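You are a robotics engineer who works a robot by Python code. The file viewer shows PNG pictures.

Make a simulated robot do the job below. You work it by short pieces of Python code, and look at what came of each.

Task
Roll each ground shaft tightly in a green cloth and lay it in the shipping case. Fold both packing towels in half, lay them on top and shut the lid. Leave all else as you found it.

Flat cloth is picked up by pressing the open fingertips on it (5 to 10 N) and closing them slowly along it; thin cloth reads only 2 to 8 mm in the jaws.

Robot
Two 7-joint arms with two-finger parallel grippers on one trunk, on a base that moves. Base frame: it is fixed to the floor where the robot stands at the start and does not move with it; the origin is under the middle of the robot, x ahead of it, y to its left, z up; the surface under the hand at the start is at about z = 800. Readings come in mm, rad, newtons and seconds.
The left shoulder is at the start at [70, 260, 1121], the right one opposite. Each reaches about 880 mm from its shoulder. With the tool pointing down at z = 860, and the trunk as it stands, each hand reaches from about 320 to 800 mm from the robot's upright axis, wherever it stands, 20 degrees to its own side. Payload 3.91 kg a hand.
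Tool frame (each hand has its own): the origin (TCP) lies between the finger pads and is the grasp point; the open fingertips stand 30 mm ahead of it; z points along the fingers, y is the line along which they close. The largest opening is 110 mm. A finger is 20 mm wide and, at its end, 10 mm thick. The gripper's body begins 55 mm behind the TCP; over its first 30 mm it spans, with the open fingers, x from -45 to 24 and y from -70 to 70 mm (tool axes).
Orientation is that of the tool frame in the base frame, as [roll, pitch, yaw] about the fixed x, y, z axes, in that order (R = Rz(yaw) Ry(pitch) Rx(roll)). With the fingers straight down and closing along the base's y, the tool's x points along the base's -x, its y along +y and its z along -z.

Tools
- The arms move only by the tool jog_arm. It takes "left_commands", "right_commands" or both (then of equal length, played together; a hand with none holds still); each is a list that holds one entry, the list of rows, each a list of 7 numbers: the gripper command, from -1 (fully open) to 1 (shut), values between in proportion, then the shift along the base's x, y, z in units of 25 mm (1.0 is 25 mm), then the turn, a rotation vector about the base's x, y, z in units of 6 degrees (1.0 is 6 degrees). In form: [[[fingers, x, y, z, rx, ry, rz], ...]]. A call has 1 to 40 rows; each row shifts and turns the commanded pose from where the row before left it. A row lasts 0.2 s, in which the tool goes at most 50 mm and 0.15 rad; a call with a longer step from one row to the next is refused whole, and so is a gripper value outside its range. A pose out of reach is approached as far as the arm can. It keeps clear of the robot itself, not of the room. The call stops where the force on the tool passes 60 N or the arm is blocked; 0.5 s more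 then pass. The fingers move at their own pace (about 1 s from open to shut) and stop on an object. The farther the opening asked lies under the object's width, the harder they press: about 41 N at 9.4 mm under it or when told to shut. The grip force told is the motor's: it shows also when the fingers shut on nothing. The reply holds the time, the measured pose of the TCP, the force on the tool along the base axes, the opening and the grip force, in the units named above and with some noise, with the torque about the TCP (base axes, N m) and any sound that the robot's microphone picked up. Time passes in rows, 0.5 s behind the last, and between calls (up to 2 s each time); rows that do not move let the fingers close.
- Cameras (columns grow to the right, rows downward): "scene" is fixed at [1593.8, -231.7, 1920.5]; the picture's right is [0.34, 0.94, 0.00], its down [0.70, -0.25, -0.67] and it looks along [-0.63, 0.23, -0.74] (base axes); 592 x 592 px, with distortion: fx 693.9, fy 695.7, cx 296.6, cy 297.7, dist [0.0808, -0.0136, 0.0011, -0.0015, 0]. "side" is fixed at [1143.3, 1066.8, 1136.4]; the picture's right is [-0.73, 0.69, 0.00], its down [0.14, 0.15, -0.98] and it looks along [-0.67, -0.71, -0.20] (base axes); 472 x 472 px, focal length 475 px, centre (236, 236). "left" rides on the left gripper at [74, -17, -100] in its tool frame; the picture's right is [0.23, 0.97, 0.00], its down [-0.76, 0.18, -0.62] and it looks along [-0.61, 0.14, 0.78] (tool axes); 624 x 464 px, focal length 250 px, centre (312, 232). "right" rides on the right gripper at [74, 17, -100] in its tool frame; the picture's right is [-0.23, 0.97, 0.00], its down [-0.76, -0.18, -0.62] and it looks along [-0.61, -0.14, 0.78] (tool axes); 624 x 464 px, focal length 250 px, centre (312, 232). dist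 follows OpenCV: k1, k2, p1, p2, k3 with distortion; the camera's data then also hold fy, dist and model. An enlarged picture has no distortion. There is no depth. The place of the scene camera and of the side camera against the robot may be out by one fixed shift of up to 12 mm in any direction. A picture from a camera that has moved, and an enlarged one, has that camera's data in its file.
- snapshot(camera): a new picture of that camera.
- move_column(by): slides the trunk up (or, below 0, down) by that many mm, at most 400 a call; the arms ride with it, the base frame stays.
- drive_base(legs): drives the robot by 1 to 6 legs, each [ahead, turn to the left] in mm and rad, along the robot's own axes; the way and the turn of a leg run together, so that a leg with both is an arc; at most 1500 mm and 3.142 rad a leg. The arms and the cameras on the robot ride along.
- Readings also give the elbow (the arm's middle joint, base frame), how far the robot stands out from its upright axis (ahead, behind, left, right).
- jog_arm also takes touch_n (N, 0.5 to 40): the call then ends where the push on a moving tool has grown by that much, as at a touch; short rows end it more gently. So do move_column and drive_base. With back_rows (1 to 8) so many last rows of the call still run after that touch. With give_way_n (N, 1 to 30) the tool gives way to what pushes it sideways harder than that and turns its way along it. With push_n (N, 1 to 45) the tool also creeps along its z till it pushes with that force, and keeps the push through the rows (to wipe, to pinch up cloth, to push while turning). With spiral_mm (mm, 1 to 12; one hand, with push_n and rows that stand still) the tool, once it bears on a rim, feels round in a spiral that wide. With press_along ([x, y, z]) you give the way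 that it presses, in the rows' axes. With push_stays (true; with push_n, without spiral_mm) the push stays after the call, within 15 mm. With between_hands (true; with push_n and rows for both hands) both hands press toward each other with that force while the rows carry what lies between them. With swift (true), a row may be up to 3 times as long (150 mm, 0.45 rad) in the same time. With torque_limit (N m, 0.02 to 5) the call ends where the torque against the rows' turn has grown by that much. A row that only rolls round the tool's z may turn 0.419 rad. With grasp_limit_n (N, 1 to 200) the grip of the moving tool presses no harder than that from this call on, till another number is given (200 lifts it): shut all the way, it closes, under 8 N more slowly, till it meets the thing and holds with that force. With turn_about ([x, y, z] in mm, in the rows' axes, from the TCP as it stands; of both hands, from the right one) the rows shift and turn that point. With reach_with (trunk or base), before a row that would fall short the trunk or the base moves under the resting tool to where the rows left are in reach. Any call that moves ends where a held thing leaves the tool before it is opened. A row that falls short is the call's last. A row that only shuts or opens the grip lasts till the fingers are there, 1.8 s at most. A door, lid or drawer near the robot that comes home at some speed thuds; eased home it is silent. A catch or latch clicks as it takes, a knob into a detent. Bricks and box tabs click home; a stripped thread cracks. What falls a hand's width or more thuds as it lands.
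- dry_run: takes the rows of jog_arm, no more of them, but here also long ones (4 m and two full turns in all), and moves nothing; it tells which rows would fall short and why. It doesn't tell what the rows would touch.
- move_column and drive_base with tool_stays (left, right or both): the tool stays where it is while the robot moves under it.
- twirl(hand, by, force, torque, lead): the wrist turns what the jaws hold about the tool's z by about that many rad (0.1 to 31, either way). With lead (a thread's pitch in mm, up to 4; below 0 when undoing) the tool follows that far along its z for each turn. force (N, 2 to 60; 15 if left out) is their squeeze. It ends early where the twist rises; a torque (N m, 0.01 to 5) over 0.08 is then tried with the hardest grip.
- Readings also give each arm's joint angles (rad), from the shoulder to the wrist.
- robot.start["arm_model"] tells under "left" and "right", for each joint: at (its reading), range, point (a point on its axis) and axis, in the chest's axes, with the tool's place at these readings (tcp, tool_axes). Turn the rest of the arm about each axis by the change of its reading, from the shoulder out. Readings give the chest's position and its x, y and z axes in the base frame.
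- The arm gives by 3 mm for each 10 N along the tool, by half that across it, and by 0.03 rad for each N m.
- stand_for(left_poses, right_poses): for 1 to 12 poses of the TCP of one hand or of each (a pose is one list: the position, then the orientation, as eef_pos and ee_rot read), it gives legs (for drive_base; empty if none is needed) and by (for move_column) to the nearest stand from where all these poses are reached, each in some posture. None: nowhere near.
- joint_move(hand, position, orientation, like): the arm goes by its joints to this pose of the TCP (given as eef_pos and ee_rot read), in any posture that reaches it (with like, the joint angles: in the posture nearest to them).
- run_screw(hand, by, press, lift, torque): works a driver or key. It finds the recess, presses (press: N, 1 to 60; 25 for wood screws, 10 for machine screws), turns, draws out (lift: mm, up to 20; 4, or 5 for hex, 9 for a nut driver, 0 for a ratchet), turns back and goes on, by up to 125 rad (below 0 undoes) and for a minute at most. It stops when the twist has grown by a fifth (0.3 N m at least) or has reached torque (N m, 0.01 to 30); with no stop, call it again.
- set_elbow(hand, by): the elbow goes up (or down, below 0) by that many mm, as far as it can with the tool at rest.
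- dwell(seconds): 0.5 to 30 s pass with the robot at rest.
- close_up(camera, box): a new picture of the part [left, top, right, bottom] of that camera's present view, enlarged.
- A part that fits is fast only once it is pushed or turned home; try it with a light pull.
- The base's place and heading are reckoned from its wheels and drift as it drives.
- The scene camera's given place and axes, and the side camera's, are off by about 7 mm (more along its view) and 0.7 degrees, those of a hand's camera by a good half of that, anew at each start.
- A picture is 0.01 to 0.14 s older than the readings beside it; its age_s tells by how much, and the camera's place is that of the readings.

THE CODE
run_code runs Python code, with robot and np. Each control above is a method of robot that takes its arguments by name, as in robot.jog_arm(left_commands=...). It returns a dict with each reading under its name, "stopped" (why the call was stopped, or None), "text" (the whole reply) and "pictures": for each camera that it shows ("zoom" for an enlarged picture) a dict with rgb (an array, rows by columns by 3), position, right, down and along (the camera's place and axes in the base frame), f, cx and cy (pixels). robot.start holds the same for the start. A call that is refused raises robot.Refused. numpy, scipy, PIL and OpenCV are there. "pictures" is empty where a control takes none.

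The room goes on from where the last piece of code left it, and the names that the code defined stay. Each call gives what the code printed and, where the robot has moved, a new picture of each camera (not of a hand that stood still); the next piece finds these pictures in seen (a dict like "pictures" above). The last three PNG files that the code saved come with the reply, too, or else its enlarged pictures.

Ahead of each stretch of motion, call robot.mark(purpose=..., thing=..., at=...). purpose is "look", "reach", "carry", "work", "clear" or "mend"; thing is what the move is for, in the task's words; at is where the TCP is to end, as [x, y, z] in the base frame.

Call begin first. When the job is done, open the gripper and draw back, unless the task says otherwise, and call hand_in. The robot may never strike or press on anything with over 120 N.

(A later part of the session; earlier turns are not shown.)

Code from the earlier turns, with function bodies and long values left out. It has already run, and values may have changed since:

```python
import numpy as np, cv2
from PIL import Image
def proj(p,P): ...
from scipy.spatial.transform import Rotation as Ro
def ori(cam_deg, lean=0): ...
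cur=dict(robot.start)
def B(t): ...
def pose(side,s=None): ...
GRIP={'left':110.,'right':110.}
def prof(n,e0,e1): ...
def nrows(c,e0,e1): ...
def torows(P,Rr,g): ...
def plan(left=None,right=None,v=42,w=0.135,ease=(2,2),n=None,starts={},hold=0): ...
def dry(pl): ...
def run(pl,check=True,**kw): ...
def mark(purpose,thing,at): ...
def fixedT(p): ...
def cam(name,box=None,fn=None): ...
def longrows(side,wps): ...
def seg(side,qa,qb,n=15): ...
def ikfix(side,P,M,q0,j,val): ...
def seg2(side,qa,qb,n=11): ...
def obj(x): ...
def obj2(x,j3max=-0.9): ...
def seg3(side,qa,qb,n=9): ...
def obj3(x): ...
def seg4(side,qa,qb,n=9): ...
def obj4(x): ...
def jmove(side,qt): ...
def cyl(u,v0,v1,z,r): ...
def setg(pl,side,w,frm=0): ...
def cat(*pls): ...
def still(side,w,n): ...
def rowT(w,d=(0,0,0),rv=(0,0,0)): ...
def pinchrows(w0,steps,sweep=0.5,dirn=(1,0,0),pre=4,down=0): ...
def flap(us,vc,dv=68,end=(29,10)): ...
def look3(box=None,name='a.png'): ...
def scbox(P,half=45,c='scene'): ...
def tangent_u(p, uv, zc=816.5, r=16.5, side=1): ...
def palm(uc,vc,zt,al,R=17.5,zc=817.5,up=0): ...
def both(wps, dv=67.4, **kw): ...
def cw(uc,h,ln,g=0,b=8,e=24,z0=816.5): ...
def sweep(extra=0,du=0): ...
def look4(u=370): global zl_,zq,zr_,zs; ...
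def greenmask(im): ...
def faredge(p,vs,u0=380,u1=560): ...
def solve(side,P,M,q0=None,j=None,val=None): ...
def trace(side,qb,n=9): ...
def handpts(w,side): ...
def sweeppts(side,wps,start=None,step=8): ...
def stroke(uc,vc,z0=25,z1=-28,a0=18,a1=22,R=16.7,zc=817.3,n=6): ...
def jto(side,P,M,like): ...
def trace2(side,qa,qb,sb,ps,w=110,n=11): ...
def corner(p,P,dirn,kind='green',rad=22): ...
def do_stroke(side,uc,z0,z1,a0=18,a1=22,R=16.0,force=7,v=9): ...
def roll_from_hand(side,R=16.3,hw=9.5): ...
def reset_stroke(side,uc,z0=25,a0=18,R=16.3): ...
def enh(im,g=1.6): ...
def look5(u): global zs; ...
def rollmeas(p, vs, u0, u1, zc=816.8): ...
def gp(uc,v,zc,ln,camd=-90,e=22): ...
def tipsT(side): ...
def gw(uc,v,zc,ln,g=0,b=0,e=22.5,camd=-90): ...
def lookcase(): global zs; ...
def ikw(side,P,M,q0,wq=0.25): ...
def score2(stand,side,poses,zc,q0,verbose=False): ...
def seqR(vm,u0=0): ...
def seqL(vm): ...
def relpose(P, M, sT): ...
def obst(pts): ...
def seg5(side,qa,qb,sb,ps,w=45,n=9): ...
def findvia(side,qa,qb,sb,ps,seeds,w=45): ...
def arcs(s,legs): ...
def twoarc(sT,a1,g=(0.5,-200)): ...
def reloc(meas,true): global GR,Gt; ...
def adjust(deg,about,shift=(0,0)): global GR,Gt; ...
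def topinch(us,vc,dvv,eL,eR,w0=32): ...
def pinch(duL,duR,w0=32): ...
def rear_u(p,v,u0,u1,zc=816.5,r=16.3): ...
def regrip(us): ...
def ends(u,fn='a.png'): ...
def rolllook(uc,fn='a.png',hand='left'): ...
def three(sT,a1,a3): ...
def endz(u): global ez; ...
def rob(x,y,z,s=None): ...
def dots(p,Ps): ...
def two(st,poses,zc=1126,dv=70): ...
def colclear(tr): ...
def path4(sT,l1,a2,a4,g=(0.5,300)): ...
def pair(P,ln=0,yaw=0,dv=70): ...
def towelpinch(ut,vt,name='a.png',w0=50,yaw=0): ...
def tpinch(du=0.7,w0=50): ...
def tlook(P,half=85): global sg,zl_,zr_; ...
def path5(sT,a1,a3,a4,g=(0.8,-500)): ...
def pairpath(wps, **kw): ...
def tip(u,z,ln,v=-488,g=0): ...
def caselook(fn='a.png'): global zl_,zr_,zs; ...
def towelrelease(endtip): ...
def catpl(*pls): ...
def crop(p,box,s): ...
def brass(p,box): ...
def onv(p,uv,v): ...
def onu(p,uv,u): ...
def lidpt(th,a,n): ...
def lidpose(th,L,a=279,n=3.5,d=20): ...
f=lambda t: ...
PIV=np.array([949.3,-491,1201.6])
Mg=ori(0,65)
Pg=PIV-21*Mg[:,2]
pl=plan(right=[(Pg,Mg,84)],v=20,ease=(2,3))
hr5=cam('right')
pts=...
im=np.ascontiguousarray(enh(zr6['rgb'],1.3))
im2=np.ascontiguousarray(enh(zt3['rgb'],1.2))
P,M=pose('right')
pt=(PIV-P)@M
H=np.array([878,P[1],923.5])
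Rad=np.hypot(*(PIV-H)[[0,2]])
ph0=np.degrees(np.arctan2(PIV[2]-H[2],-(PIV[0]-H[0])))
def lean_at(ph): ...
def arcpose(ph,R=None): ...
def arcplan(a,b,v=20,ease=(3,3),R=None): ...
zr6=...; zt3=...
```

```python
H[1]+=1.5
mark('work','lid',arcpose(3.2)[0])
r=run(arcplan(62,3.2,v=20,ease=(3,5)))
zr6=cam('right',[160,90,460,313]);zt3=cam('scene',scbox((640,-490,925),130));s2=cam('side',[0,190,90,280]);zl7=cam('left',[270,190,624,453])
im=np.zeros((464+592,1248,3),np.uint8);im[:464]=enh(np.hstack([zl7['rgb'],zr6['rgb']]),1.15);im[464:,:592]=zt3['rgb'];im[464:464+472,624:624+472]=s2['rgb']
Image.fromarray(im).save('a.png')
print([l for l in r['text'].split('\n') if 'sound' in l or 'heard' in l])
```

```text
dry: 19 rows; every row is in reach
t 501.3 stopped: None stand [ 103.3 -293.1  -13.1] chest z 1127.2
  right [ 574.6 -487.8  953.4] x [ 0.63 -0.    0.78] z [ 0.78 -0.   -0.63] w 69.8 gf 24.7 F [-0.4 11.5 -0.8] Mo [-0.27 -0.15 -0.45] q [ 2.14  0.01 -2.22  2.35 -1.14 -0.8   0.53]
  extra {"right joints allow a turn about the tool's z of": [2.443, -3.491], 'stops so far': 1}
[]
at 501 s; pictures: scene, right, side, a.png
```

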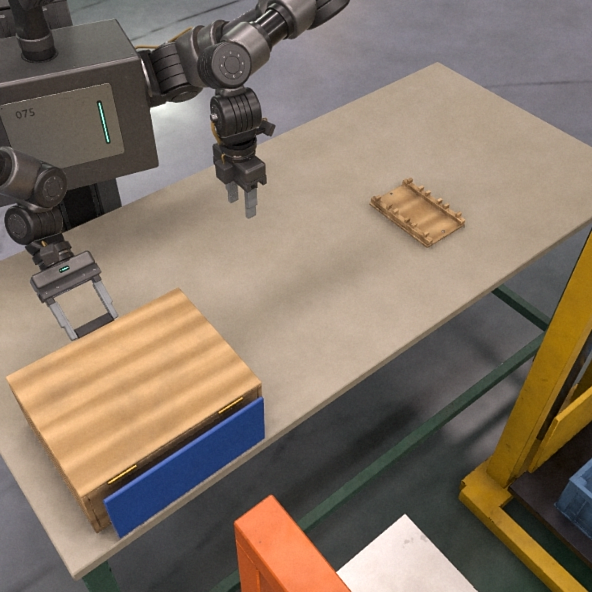

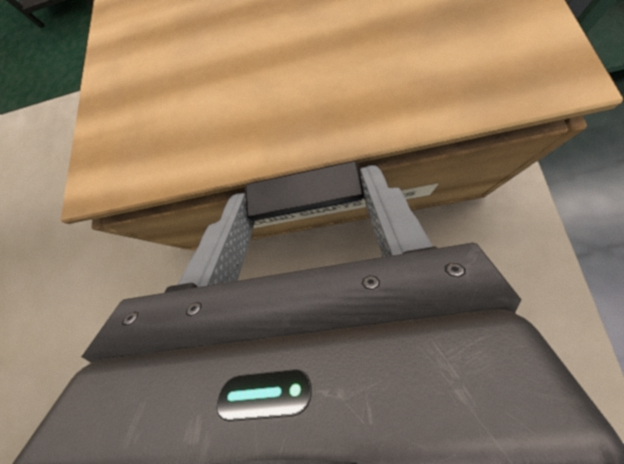

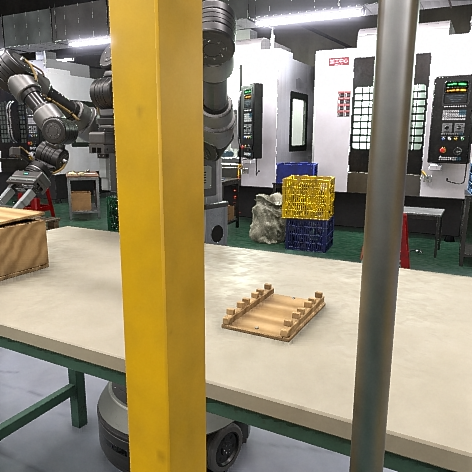

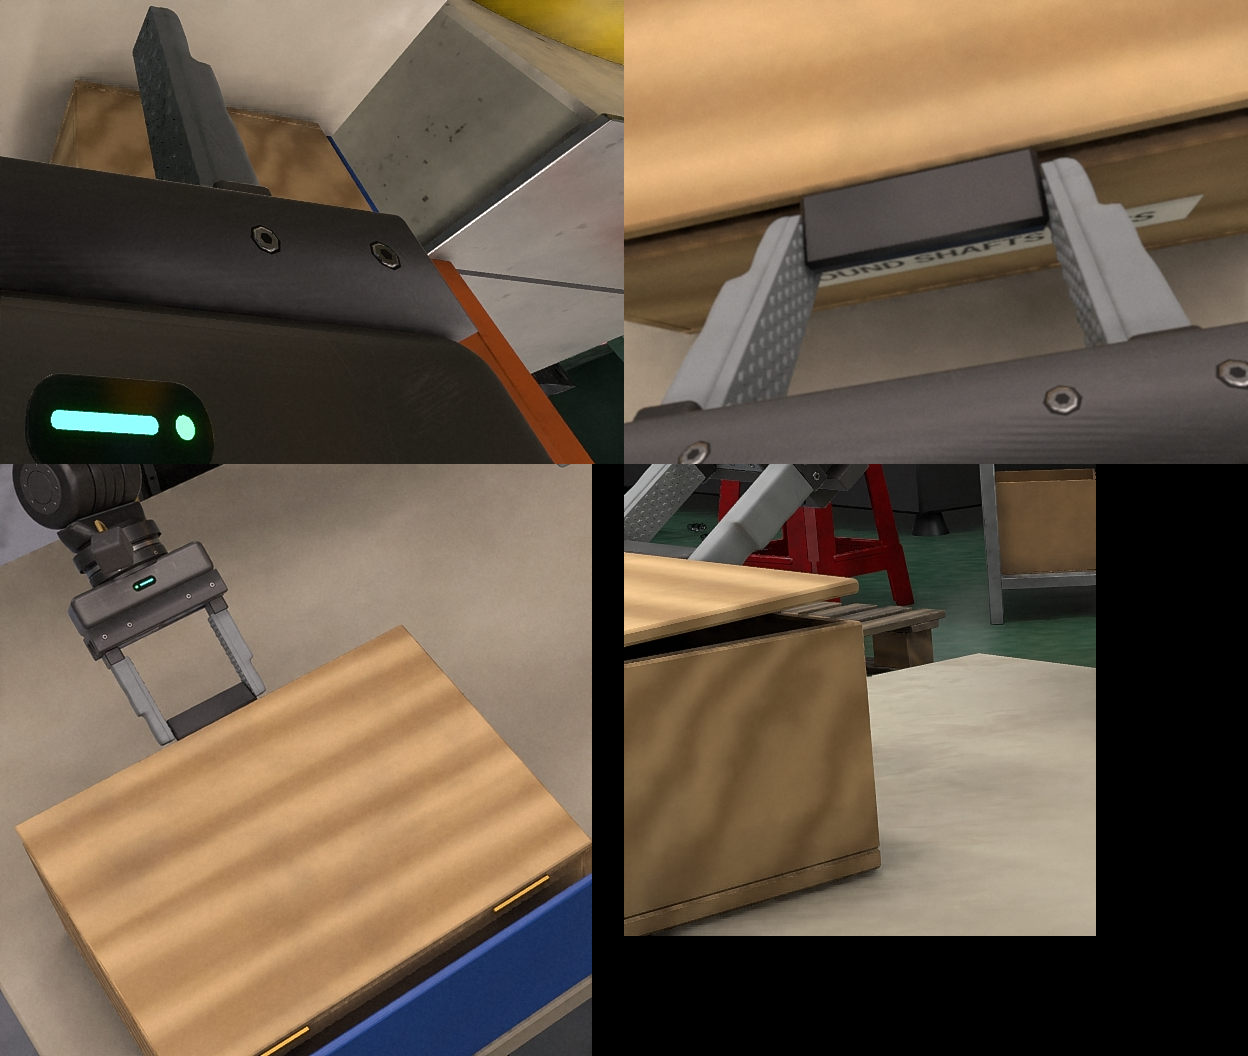

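```python
rows=[rowT(0,(-0.2,0.8,-4)),rowT(0,(-0.1,0.7,-4)),rowT(0,(0,0.3,-3)),rowT(0,(0,0,-2.5)),rowT(0,(0,0,-2)),rowT(0,(0,0,-2)),rowT(0,(0,0,-1.5)),rowT(0,(0,0,-1.5))]
mark('work','lid',pose('right')[0]+[0,2,-16])
r=run({'right_commands':[rows]},check=False,touch_n=7)
print(r['text'].split('\n')[0:2],r['text'].split('\n')[-4:])
zr6=cam('right');s2=cam('side',[0,190,90,280])
Image.fromarray(np.hstack([np.pad(enh(zr6['rgb'],1.1),((0,8),(0,0),(0,0))),s2['rgb']])).save('a.png')
```

```text
t 503.2 stopped: stopped in row 7 (right hand): the force on the tool changed by as much as was asked; the commanded pose now lies on the row's line, as far along as the tool got stand [ 103.3 -293.1  -13.1] chest z 1127.0
  right [ 574.2 -487.7  939.6] x [ 0.63 -0.    0.78] z [ 0.78 -0.   -0.63] w 69.8 gf 24.4 F [ 0.   4.  -1.6] Mo [-0.06  0.11  0.15] q [ 2.1  -0.   -2.23  2.34 -1.16 -0.82  0.54]
  extra {"right joints allow a turn about the tool's z of": [2.443, -3.491], 'stops so far': 1, 'stopped in row 7 (right hand)': "the force on the tool changed by as much as was asked; the commanded pose now lies on the row's line, as far along as the tool got"}
['time: 503.2', 'left_eef_pos: [575.2, 63.1, 1040.0]'] ['chest position: [200.0, -245.8, 1127.0]', 'chest axes: [[0.994, 0.1089, 0.0002], [-0.1089, 0.994, -0.0006], [-0.0003, 0.0006, 1.0]]', 'stops so far: 1', "stopped in row 7 (right hand): the force on the tool changed by as much as was asked; the commanded pose now lies on the row's line, as far along as the tool got"]
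at 503 s; pictures: scene, right, side, a.png
```

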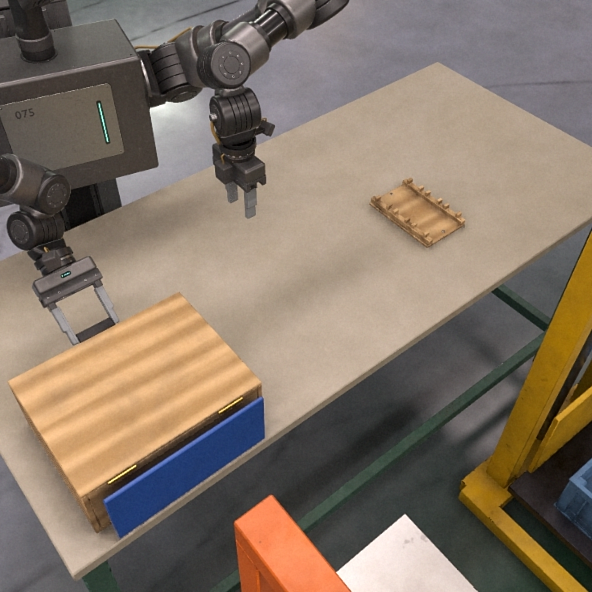

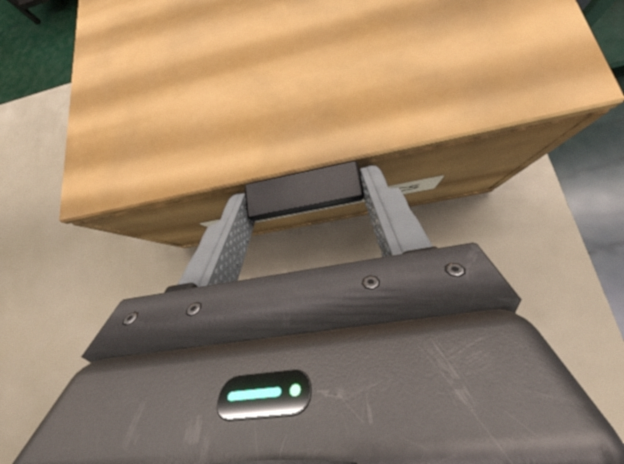

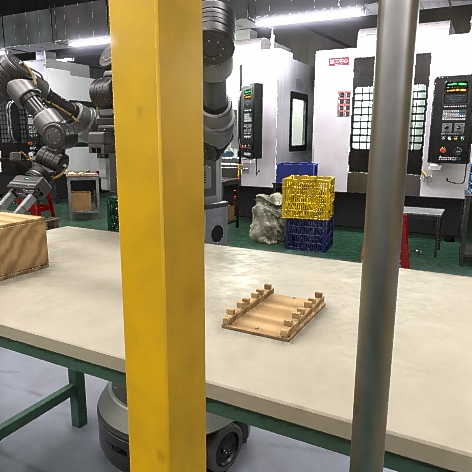

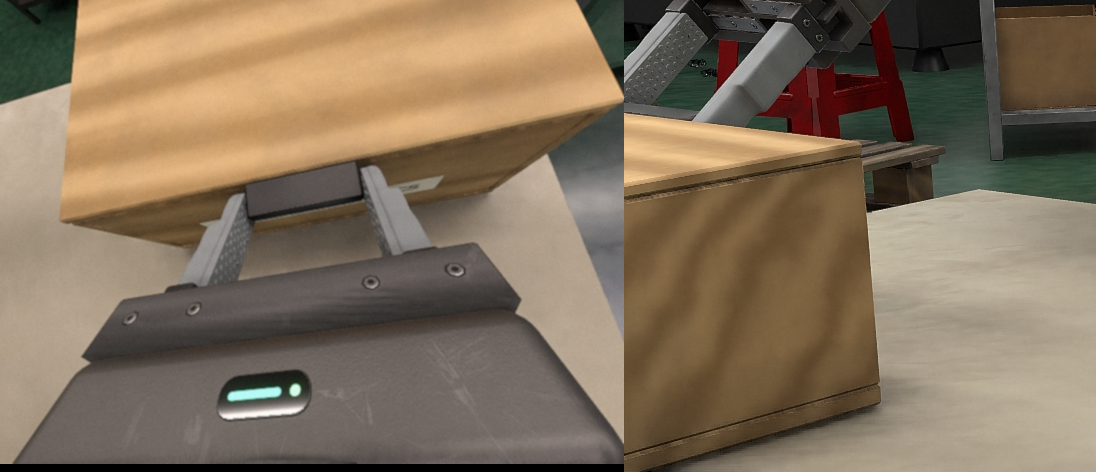

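```python
s2=cam('side',[0,200,60,260]);zr6=cam('right',[500,70,624,162]);zr7=cam('right',[40,170,164,262])
im=np.zeros((464+472,1248,3),np.uint8);im[:464]=enh(np.hstack([zr7['rgb'],zr6['rgb']]),1.15);im[464:,:472]=s2['rgb']
Image.fromarray(im).save('a.png')
```

```text
at 503 s; pictures: a.png
```

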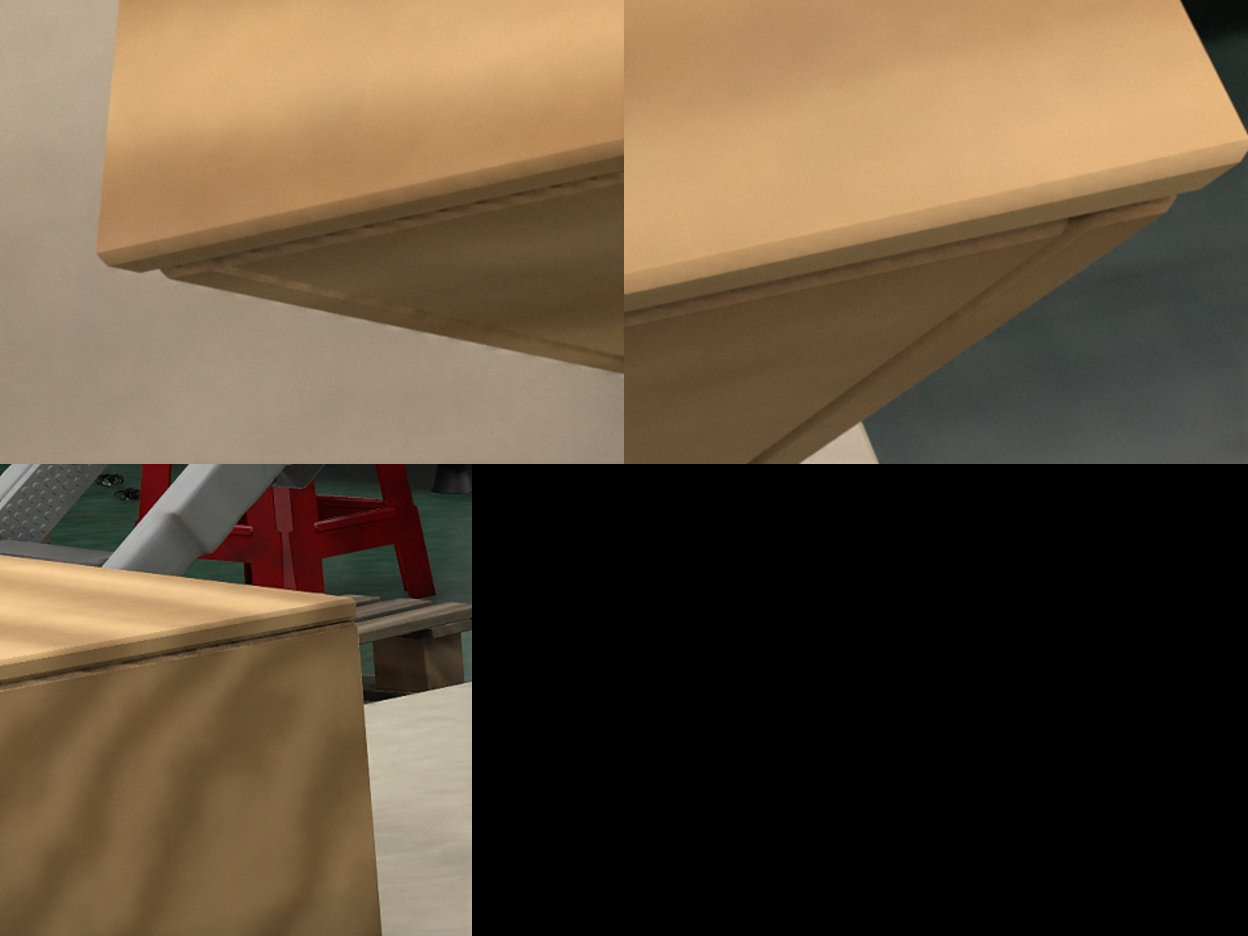

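```python
P,M=pose('right')
Pe=P-120*M[:,2]+[0,0,15];Me=ori(0,30)
GRIP['right']=88
pl=plan(right=[(P-35*M[:,2],M,92,20),(Pe,Me,100)],starts={'right':(P+[0,0,-1],M)},v=28,ease=(3,3))
pl['right_commands'][0]=[rowT(80,(0,0,-1)),rowT(88)]+pl['right_commands'][0]
mark('clear','lid',Pe)
r=run(pl,grasp_limit_n=200)
print([l for l in r['text'].split('\n') if 'sound' in l or 'heard' in l])
s2=cam('side',[0,190,90,280]);zt3=cam('scene',scbox((740,-490,880),150));zr6=cam('right')
im=np.zeros((592+464,1100,3),np.uint8);im[:592,:592]=zt3['rgb'];im[:472,600:1072]=s2['rgb'];im[592:,:624]=zr6['rgb']
Image.fromarray(im).save('a.png')
s0=robot.start['pictures']['scene']['rgb'];s1=cam('scene')['rgb']
Image.fromarray(np.hstack([s0,s1])).save('b.png')
```

```text
dry: 10 rows; every row is in reach
t 506.1 stopped: None stand [ 103.3 -293.1  -13.1] chest z 1126.9
  right [ 481.1 -490.  1030.1] x [ 0.87 -0.    0.5 ] z [ 0.5   0.   -0.87] w 99.8 gf 0.0 F [ 0.2  0.5 -0.2] Mo [-0.05 -0.   -0.03] q [ 2.44  0.22 -1.97  2.49 -1.01 -0.1   0.42]
  extra {"right joints allow a turn about the tool's z of": [2.618, -3.316], 'stops so far': 1}
[]
at 506 s; pictures: scene, right, side, a.png, b.png
```

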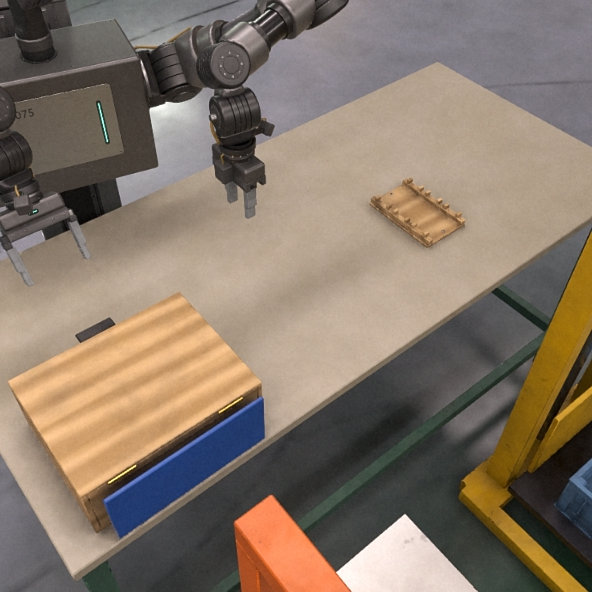

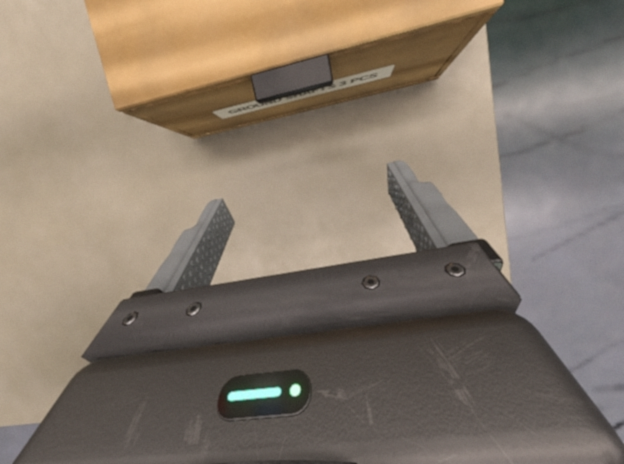

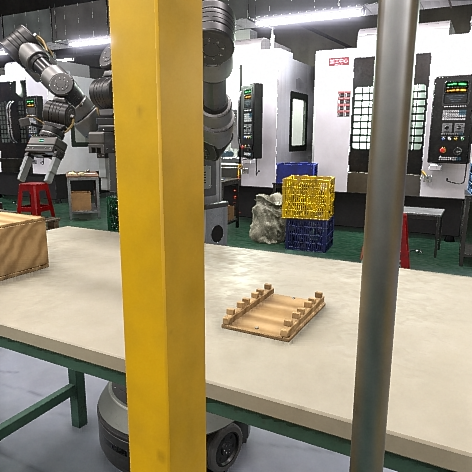

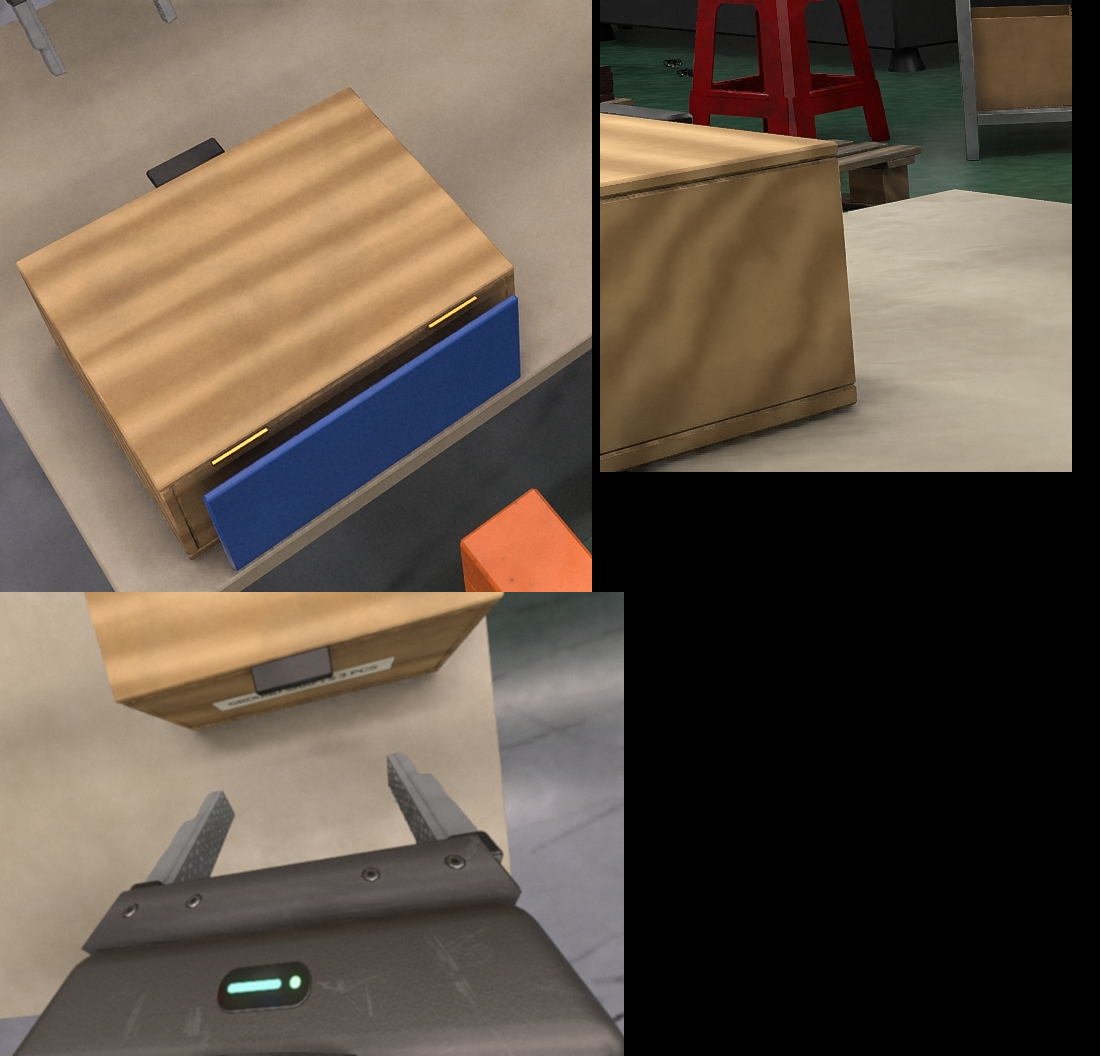

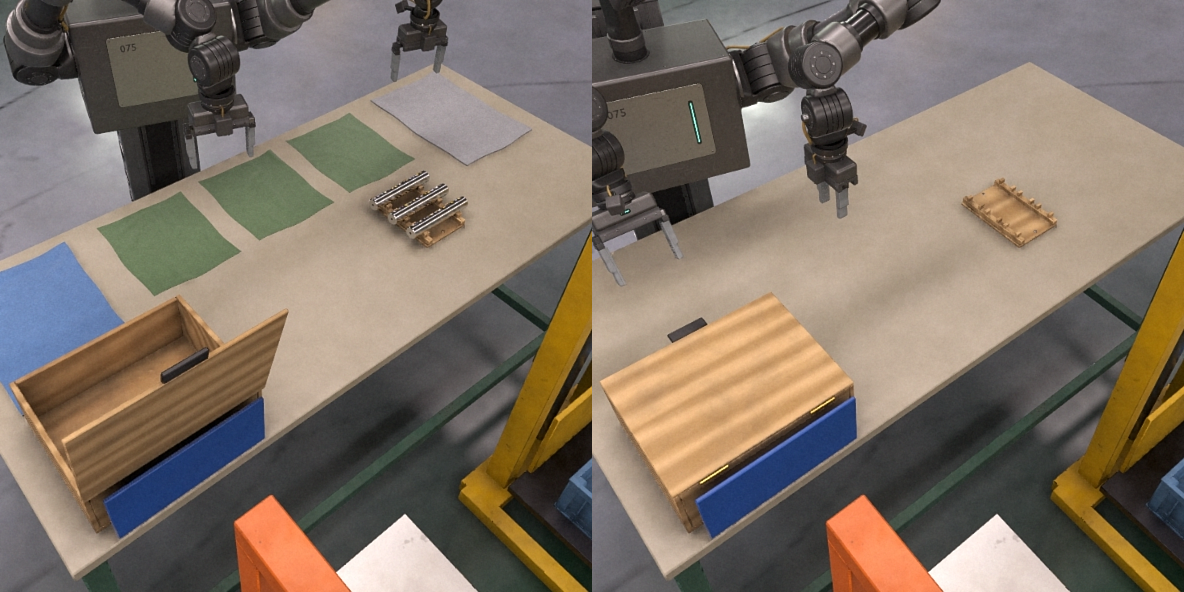

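Request:
hand_in()

```text
Handed in.
```

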